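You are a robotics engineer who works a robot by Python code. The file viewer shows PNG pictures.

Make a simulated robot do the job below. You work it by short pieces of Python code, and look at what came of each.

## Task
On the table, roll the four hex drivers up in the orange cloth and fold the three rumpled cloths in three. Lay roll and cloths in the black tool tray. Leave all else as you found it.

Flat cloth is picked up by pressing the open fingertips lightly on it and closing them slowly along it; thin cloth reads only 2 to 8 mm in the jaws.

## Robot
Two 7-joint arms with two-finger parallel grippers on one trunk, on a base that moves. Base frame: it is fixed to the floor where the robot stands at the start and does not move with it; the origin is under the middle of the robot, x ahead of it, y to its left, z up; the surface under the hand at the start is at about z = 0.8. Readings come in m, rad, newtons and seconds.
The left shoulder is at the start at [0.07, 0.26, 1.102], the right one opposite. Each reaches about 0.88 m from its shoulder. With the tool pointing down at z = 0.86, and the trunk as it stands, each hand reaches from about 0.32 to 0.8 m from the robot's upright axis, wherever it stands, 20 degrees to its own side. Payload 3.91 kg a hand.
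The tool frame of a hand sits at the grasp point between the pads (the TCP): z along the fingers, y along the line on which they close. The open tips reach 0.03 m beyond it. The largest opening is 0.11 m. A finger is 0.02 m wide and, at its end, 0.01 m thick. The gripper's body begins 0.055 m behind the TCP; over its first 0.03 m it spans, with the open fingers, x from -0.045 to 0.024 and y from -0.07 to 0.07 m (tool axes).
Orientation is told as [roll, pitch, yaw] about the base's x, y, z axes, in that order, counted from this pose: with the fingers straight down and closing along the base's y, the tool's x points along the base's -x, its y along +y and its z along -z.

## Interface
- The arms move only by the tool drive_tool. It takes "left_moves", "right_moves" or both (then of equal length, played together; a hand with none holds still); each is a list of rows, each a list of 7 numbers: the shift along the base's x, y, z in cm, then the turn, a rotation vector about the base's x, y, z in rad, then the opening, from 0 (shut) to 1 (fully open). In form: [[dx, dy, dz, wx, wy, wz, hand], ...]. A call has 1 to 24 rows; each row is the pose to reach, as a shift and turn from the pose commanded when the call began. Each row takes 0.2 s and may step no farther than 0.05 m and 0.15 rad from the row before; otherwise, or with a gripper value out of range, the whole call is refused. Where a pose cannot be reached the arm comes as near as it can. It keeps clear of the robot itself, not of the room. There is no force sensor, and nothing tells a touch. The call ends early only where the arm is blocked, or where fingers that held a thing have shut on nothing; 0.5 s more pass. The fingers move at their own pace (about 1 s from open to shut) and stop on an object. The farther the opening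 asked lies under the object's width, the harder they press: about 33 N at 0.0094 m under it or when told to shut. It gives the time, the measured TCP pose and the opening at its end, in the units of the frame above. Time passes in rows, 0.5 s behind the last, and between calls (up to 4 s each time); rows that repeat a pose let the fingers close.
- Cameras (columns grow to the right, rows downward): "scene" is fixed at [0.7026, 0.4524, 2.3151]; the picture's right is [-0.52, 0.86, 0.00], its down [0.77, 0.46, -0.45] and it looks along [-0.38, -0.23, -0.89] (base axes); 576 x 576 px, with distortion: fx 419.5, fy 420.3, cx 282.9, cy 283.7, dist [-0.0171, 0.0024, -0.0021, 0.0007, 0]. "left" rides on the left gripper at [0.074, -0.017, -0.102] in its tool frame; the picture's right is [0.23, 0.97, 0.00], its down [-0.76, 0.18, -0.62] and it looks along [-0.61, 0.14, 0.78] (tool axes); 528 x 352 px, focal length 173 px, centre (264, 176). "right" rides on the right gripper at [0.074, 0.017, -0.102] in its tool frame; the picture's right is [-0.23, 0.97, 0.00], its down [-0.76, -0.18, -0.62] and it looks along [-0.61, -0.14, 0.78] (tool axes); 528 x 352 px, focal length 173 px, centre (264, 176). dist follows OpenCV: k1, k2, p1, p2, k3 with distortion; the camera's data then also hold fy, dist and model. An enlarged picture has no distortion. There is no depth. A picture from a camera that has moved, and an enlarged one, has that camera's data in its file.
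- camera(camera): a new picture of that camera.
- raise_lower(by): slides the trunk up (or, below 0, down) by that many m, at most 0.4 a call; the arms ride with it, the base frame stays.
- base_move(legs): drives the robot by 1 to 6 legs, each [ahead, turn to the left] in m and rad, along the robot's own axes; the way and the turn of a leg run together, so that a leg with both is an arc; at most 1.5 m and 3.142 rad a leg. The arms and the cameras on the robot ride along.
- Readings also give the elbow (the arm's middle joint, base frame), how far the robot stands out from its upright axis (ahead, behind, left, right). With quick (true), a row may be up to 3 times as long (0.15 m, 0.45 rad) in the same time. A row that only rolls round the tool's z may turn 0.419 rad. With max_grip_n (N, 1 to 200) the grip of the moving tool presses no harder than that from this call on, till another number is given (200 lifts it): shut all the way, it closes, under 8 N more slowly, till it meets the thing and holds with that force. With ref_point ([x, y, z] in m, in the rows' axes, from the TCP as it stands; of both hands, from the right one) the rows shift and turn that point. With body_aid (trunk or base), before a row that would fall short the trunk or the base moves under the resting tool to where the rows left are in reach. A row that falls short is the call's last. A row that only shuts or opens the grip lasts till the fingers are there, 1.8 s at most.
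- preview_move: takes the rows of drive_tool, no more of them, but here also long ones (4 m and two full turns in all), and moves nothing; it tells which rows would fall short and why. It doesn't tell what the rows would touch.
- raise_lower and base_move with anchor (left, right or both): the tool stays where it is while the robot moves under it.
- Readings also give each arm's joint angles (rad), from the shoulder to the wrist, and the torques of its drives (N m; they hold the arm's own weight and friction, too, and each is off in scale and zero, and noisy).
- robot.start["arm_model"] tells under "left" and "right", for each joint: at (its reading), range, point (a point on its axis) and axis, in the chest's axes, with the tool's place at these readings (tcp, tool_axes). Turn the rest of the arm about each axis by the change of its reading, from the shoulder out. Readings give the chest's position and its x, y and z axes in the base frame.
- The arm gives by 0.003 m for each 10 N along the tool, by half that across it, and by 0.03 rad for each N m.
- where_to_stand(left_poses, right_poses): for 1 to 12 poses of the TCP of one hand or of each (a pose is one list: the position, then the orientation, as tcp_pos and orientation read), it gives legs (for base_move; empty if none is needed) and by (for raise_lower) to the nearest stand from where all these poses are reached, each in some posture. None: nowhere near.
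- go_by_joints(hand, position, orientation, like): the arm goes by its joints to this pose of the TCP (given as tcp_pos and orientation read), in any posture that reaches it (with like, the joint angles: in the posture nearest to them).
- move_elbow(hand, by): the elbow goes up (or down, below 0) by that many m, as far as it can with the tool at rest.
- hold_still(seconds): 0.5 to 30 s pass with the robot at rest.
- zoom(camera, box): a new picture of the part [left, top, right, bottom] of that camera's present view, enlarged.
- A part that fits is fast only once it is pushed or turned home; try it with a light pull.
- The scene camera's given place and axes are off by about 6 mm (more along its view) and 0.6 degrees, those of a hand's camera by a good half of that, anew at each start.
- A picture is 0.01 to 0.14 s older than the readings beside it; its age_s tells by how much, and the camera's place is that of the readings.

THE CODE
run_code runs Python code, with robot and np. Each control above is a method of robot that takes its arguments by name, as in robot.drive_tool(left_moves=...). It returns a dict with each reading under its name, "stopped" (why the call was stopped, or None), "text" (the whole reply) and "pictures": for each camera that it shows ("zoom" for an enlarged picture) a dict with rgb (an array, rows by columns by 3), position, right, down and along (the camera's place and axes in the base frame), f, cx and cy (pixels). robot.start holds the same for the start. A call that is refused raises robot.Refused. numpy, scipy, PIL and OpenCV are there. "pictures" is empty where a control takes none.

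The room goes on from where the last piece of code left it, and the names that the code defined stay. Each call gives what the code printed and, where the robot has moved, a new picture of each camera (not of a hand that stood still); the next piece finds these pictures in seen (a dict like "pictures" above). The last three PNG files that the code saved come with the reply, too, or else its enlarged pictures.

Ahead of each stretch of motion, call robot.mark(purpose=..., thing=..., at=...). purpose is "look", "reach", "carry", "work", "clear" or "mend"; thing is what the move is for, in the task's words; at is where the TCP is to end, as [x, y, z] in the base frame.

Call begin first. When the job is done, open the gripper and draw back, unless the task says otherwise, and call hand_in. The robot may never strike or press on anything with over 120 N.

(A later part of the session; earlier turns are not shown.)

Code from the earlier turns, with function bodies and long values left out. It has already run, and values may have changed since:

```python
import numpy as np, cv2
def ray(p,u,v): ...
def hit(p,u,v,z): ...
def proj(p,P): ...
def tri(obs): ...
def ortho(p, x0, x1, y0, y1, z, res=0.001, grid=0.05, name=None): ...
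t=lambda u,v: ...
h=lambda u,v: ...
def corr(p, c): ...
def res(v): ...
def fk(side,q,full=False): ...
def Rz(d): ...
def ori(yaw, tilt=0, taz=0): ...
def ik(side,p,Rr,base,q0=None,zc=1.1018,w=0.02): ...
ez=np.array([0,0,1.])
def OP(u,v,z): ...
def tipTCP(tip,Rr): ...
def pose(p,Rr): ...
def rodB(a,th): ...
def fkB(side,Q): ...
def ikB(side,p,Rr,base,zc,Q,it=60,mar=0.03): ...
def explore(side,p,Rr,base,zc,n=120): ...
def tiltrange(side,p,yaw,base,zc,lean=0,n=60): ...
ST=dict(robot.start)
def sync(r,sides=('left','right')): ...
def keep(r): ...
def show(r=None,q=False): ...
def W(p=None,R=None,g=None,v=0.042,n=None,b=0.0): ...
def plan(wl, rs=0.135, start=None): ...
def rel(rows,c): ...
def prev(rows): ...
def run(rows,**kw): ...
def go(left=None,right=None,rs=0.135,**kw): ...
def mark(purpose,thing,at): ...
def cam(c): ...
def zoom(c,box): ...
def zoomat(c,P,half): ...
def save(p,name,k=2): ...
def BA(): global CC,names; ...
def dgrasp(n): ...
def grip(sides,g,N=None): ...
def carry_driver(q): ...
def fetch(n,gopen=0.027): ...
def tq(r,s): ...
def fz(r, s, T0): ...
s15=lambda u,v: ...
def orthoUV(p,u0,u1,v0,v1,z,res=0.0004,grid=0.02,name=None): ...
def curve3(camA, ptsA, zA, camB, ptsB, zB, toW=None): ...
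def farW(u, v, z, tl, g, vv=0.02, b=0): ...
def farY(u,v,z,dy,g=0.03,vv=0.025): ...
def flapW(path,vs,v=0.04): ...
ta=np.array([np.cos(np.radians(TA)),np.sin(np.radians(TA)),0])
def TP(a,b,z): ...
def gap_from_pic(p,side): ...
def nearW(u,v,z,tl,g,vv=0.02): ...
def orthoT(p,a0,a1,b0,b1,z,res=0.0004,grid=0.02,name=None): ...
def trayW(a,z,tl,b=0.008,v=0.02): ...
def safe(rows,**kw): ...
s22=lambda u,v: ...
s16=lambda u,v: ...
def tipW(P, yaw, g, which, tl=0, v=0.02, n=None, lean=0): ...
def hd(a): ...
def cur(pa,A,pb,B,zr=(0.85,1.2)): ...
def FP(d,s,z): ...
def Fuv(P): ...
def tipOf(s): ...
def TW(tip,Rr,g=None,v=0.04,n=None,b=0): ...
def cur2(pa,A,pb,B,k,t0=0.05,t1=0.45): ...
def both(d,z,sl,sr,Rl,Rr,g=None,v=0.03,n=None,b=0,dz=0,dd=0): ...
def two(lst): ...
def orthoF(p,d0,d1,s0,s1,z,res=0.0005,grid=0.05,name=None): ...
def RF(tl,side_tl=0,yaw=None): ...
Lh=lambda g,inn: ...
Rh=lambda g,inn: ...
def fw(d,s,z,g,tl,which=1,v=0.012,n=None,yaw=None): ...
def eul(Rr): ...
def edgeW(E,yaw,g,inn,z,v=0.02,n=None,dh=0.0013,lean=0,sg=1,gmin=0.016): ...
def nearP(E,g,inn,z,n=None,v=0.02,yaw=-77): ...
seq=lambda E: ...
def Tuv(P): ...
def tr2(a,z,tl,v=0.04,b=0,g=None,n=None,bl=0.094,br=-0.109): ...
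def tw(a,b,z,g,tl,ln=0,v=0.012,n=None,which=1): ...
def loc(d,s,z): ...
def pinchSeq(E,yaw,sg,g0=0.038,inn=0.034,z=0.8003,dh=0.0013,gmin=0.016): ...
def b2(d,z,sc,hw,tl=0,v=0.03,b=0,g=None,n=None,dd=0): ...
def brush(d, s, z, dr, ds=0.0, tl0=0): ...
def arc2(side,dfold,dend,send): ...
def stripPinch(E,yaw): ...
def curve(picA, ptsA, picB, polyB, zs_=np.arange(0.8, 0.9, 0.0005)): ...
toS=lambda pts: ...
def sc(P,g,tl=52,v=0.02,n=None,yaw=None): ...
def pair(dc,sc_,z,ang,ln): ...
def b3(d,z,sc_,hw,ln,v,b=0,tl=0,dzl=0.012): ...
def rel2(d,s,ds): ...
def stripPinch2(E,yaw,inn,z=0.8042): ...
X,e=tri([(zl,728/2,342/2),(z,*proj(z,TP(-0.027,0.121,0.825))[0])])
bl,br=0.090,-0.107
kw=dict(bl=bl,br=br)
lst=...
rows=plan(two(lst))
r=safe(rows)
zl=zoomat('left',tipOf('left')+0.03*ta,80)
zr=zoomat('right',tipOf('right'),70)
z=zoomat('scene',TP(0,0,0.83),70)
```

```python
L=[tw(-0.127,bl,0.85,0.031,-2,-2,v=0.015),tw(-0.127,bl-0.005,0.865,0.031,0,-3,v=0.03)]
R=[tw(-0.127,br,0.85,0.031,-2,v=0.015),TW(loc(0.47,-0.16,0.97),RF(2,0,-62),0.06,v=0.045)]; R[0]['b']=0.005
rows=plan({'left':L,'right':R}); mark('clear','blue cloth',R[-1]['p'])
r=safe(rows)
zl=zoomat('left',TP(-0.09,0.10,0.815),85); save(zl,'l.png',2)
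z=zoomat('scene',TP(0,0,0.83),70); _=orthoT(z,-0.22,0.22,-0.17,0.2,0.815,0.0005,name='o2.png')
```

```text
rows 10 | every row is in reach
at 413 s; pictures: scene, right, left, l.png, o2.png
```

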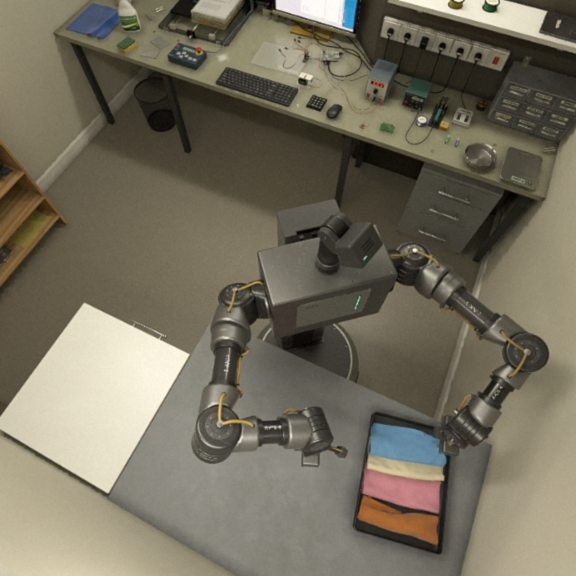

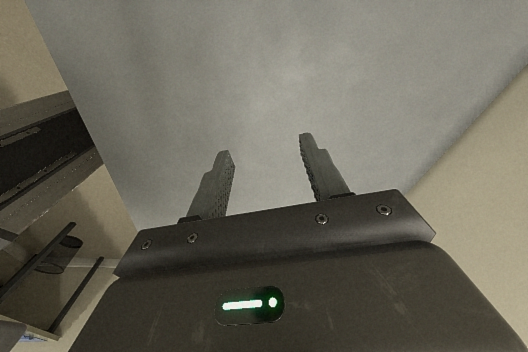

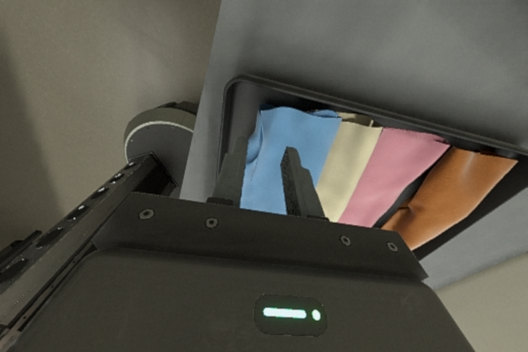

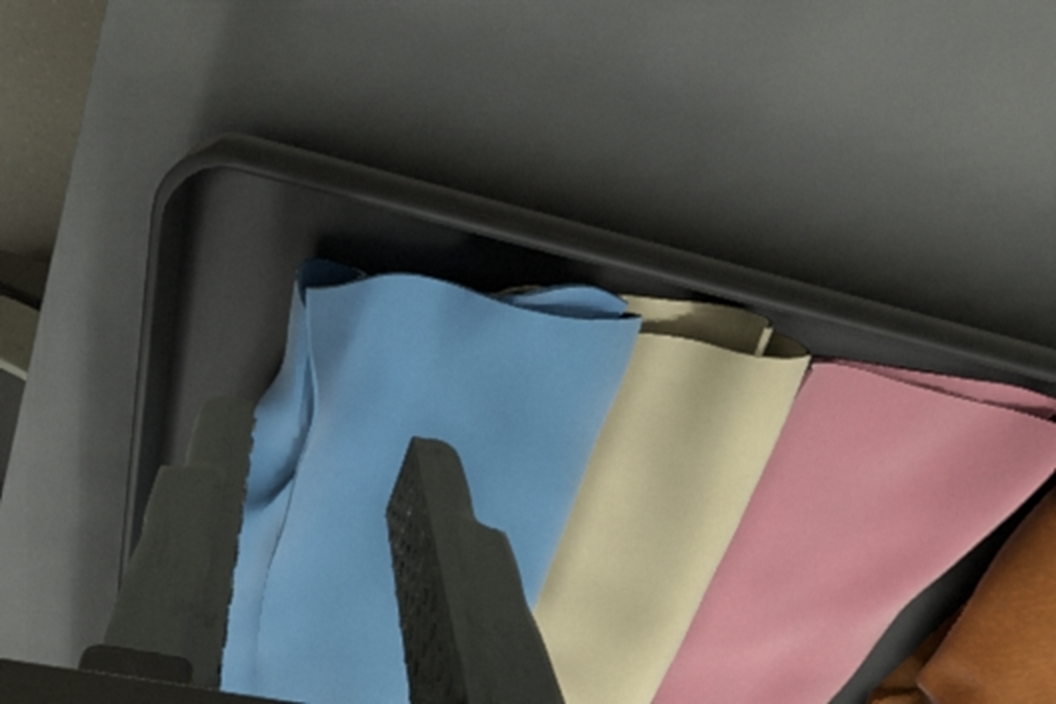

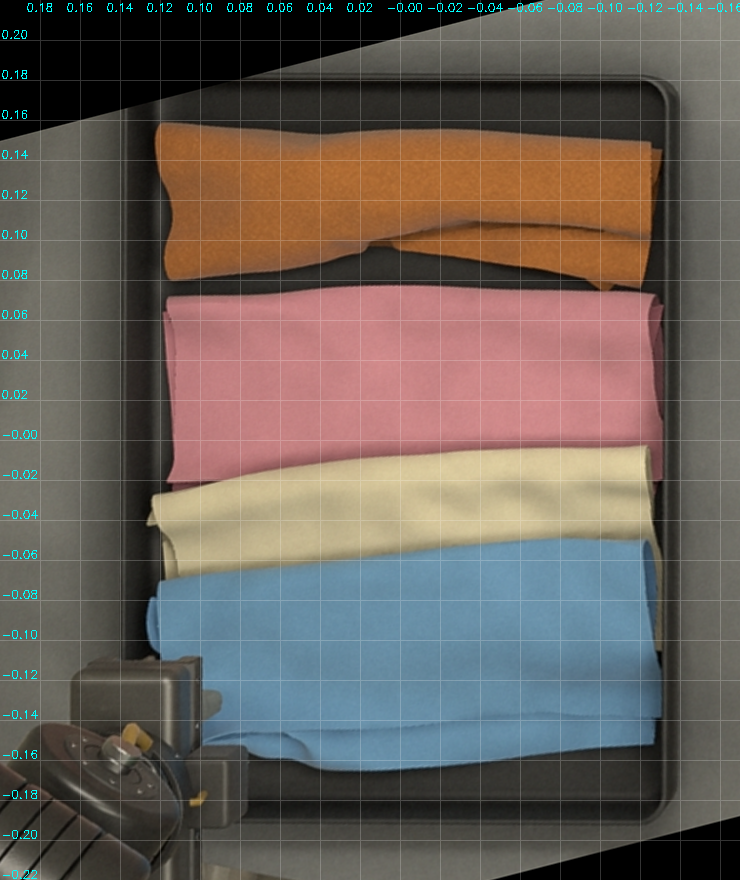

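```python
X,e=tri([(zl,641/2,317/2),(z,*proj(z,TP(-0.0702,0.1212,0.815))[0])]); print('blue far-left',Tuv(X),e)
X,e=tri([(zl,810/2,355/2),(z,*proj(z,TP(-0.0268,0.124,0.815))[0])]); print('cream far-left',Tuv(X),e)
zl2=zoomat('left',TP(-0.11,0.115,0.82),38); save(zl2,'l.png',2)
for zz in (0.805,0.815,0.825): print(zz,Tuv(hit(zl,300/2,265/2,zz)),Tuv(hit(zl,305/2,290/2,zz)))
zz_=zoomat('scene',TP(-0.06,0,0.82),45); save(zz_,'z.png',1.8)
```

```text
blue far-left [-0.0698  0.1179  0.8227] [0.0008999987014504623, 0.0008999987014505046]
cream far-left [-0.0262  0.1196  0.826 ] [0.0009207785243946773, 0.0009207785243947979]
0.805 [-0.1532  0.1062  0.805 ] [-0.1506  0.1004  0.805 ]
0.815 [-0.1536  0.1085  0.815 ] [-0.1511  0.1031  0.815 ]
0.825 [-0.1539  0.1109  0.825 ] [-0.1516  0.1057  0.825 ]
at 413 s; pictures: l.png, z.png
```

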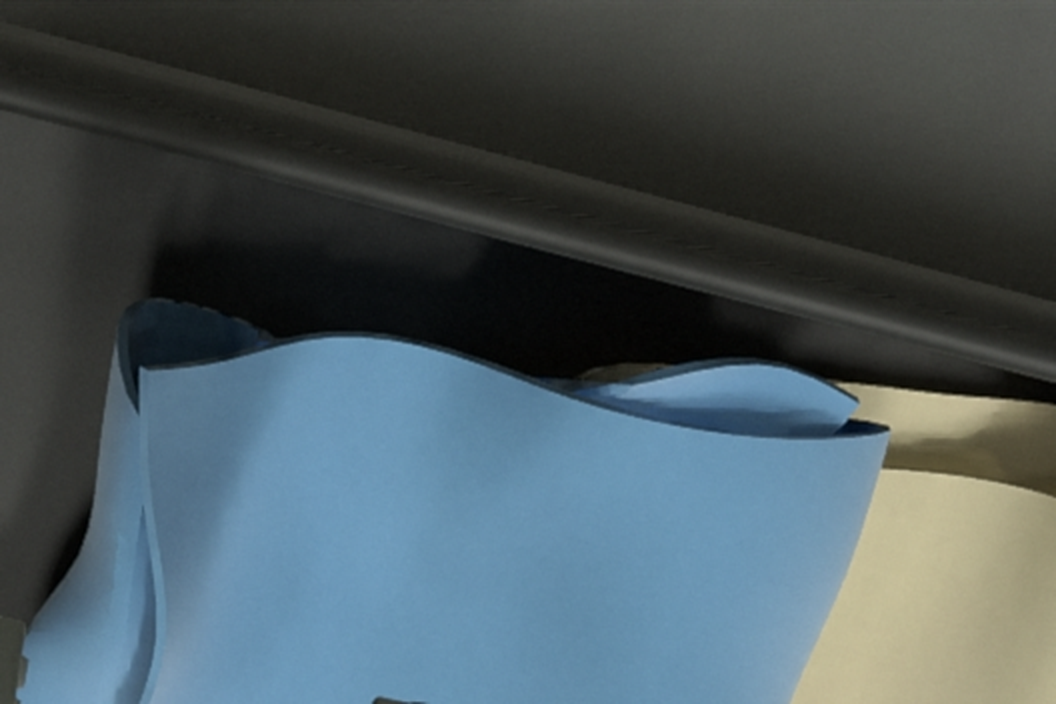

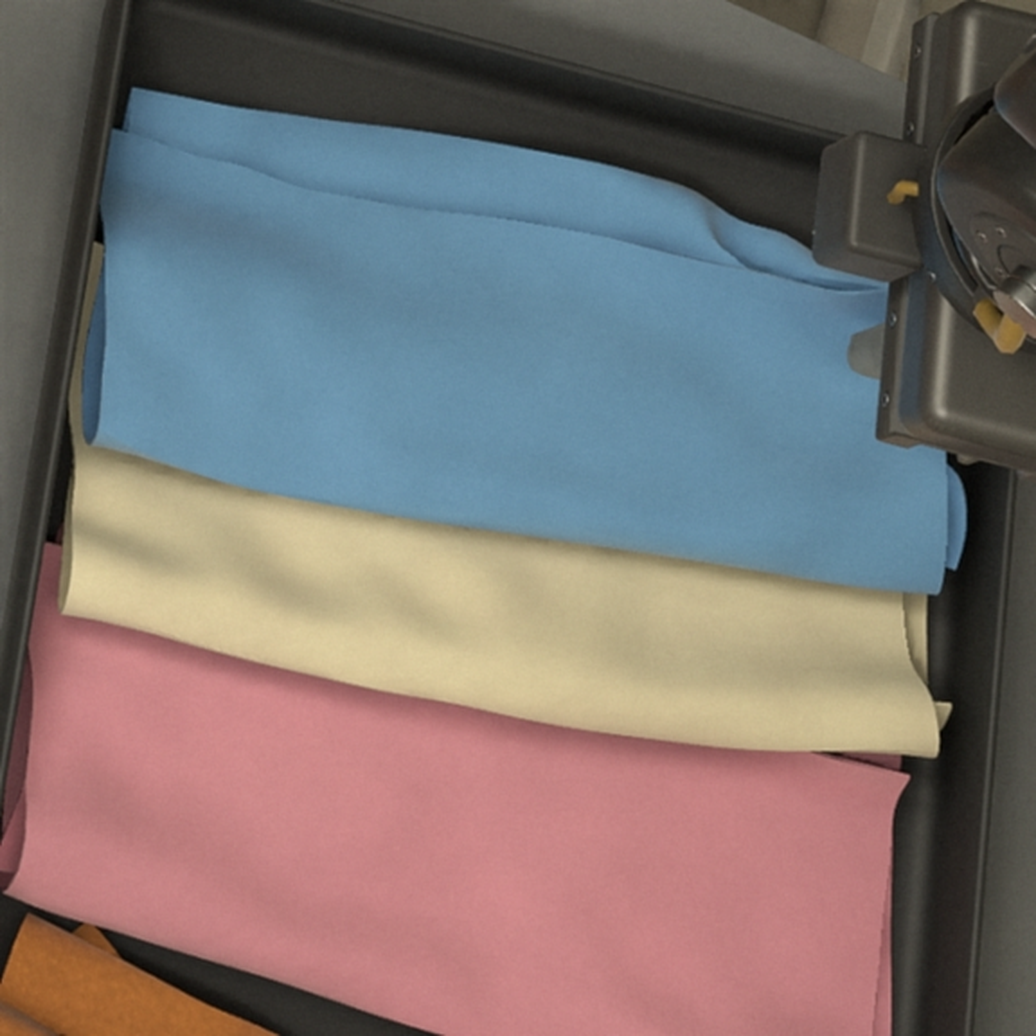

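```python
L=[TW(TP(-0.13,0.06,0.92),RF(2,-2,-70),0.06,v=0.035,b=0.006),TW(loc(0.42,0.10,1.0),RF(2,0,-52),0.10,v=0.045)]
R=[W(g=0.08),W(g=0.10)]
rows=plan({'left':L,'right':R}); mark('clear','blue cloth',L[-1]['p'])
r=safe(rows); print(r['left_finger_gap'],r['right_finger_gap'],r['left_elbow'])
z=zoomat('scene',TP(0,0,0.83),70); _=orthoT(z,-0.22,0.22,-0.17,0.2,0.815,0.00045,name='o2.png')
p=cam('scene'); save(p,'s.png',2)
```

```text
rows 7 | every row is in reach
0.1004 0.1002 [0.191, 0.756, 1.375]
at 415 s; pictures: scene, right, left, o2.png, s.png
```

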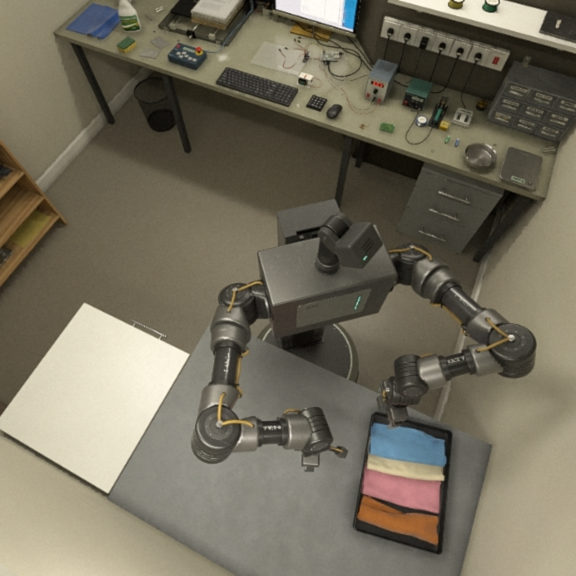

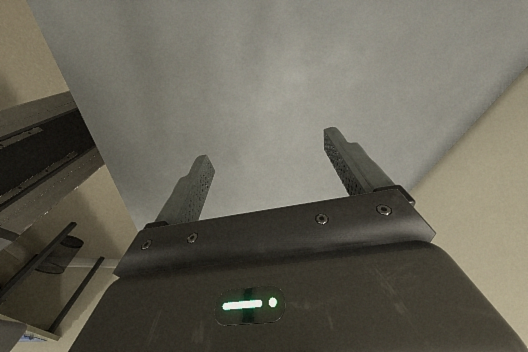

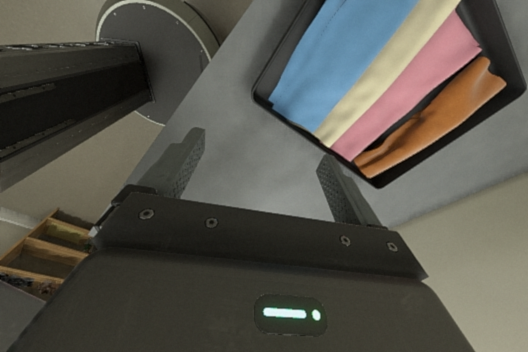

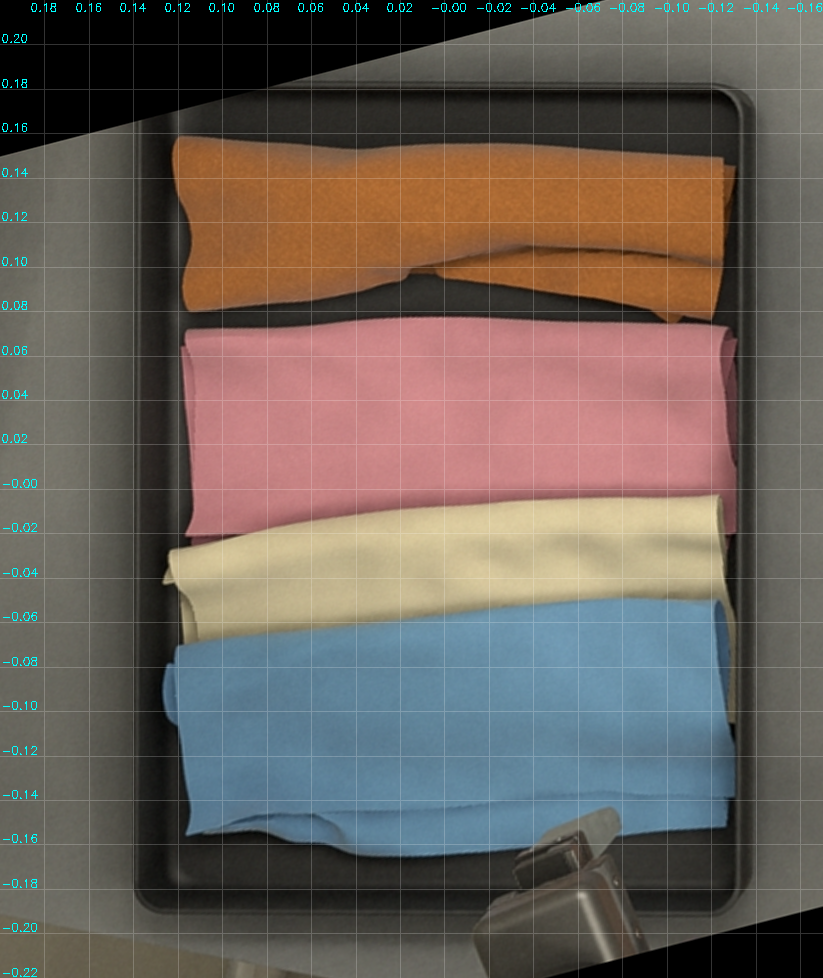

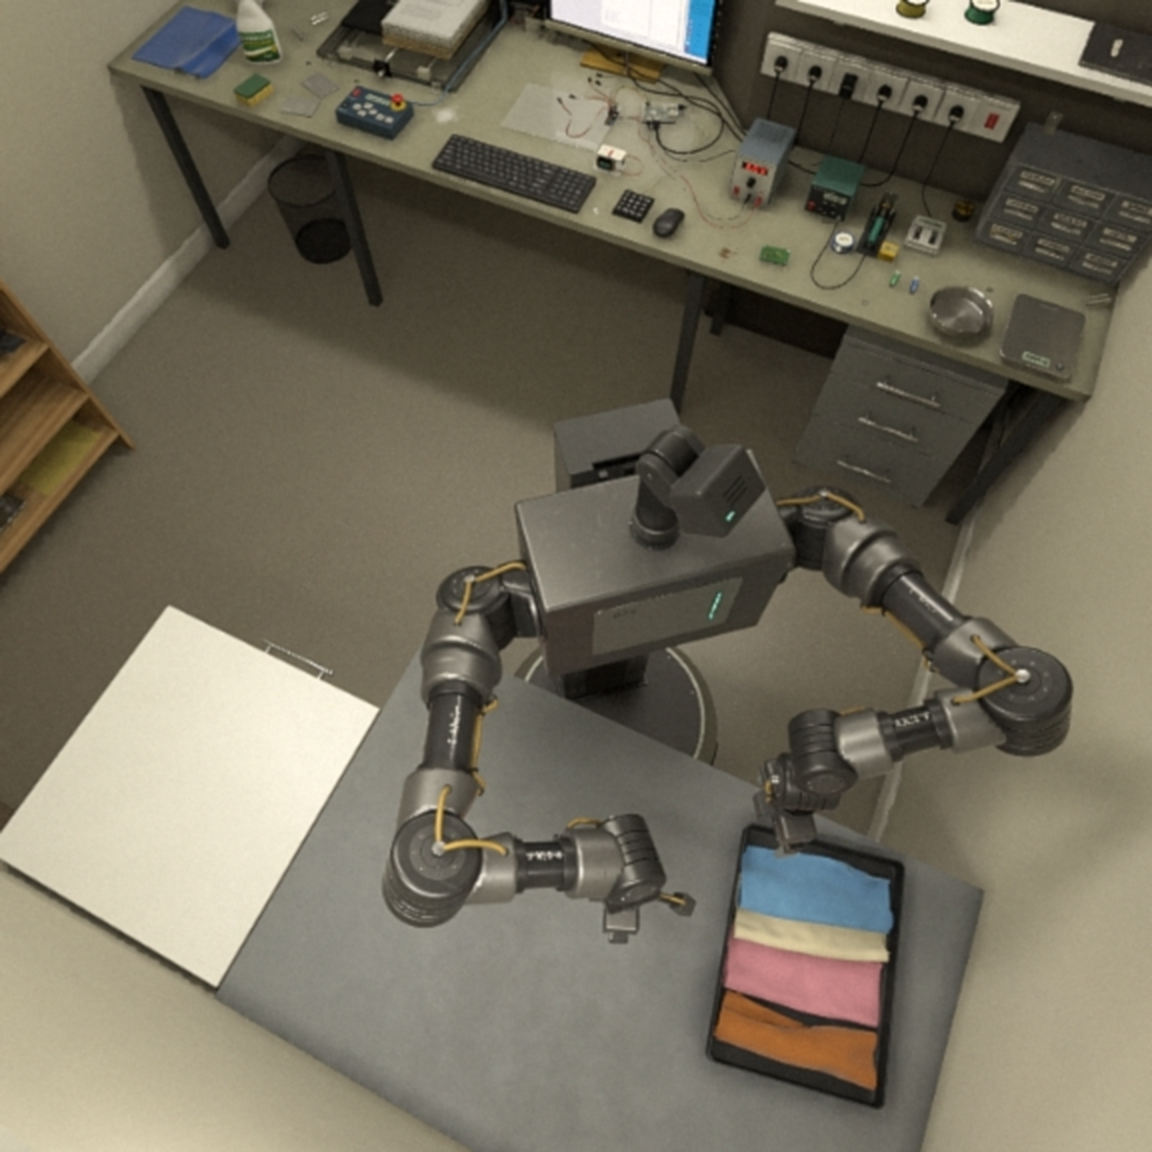

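Request:
hand_in()

```text
Handed in.
```

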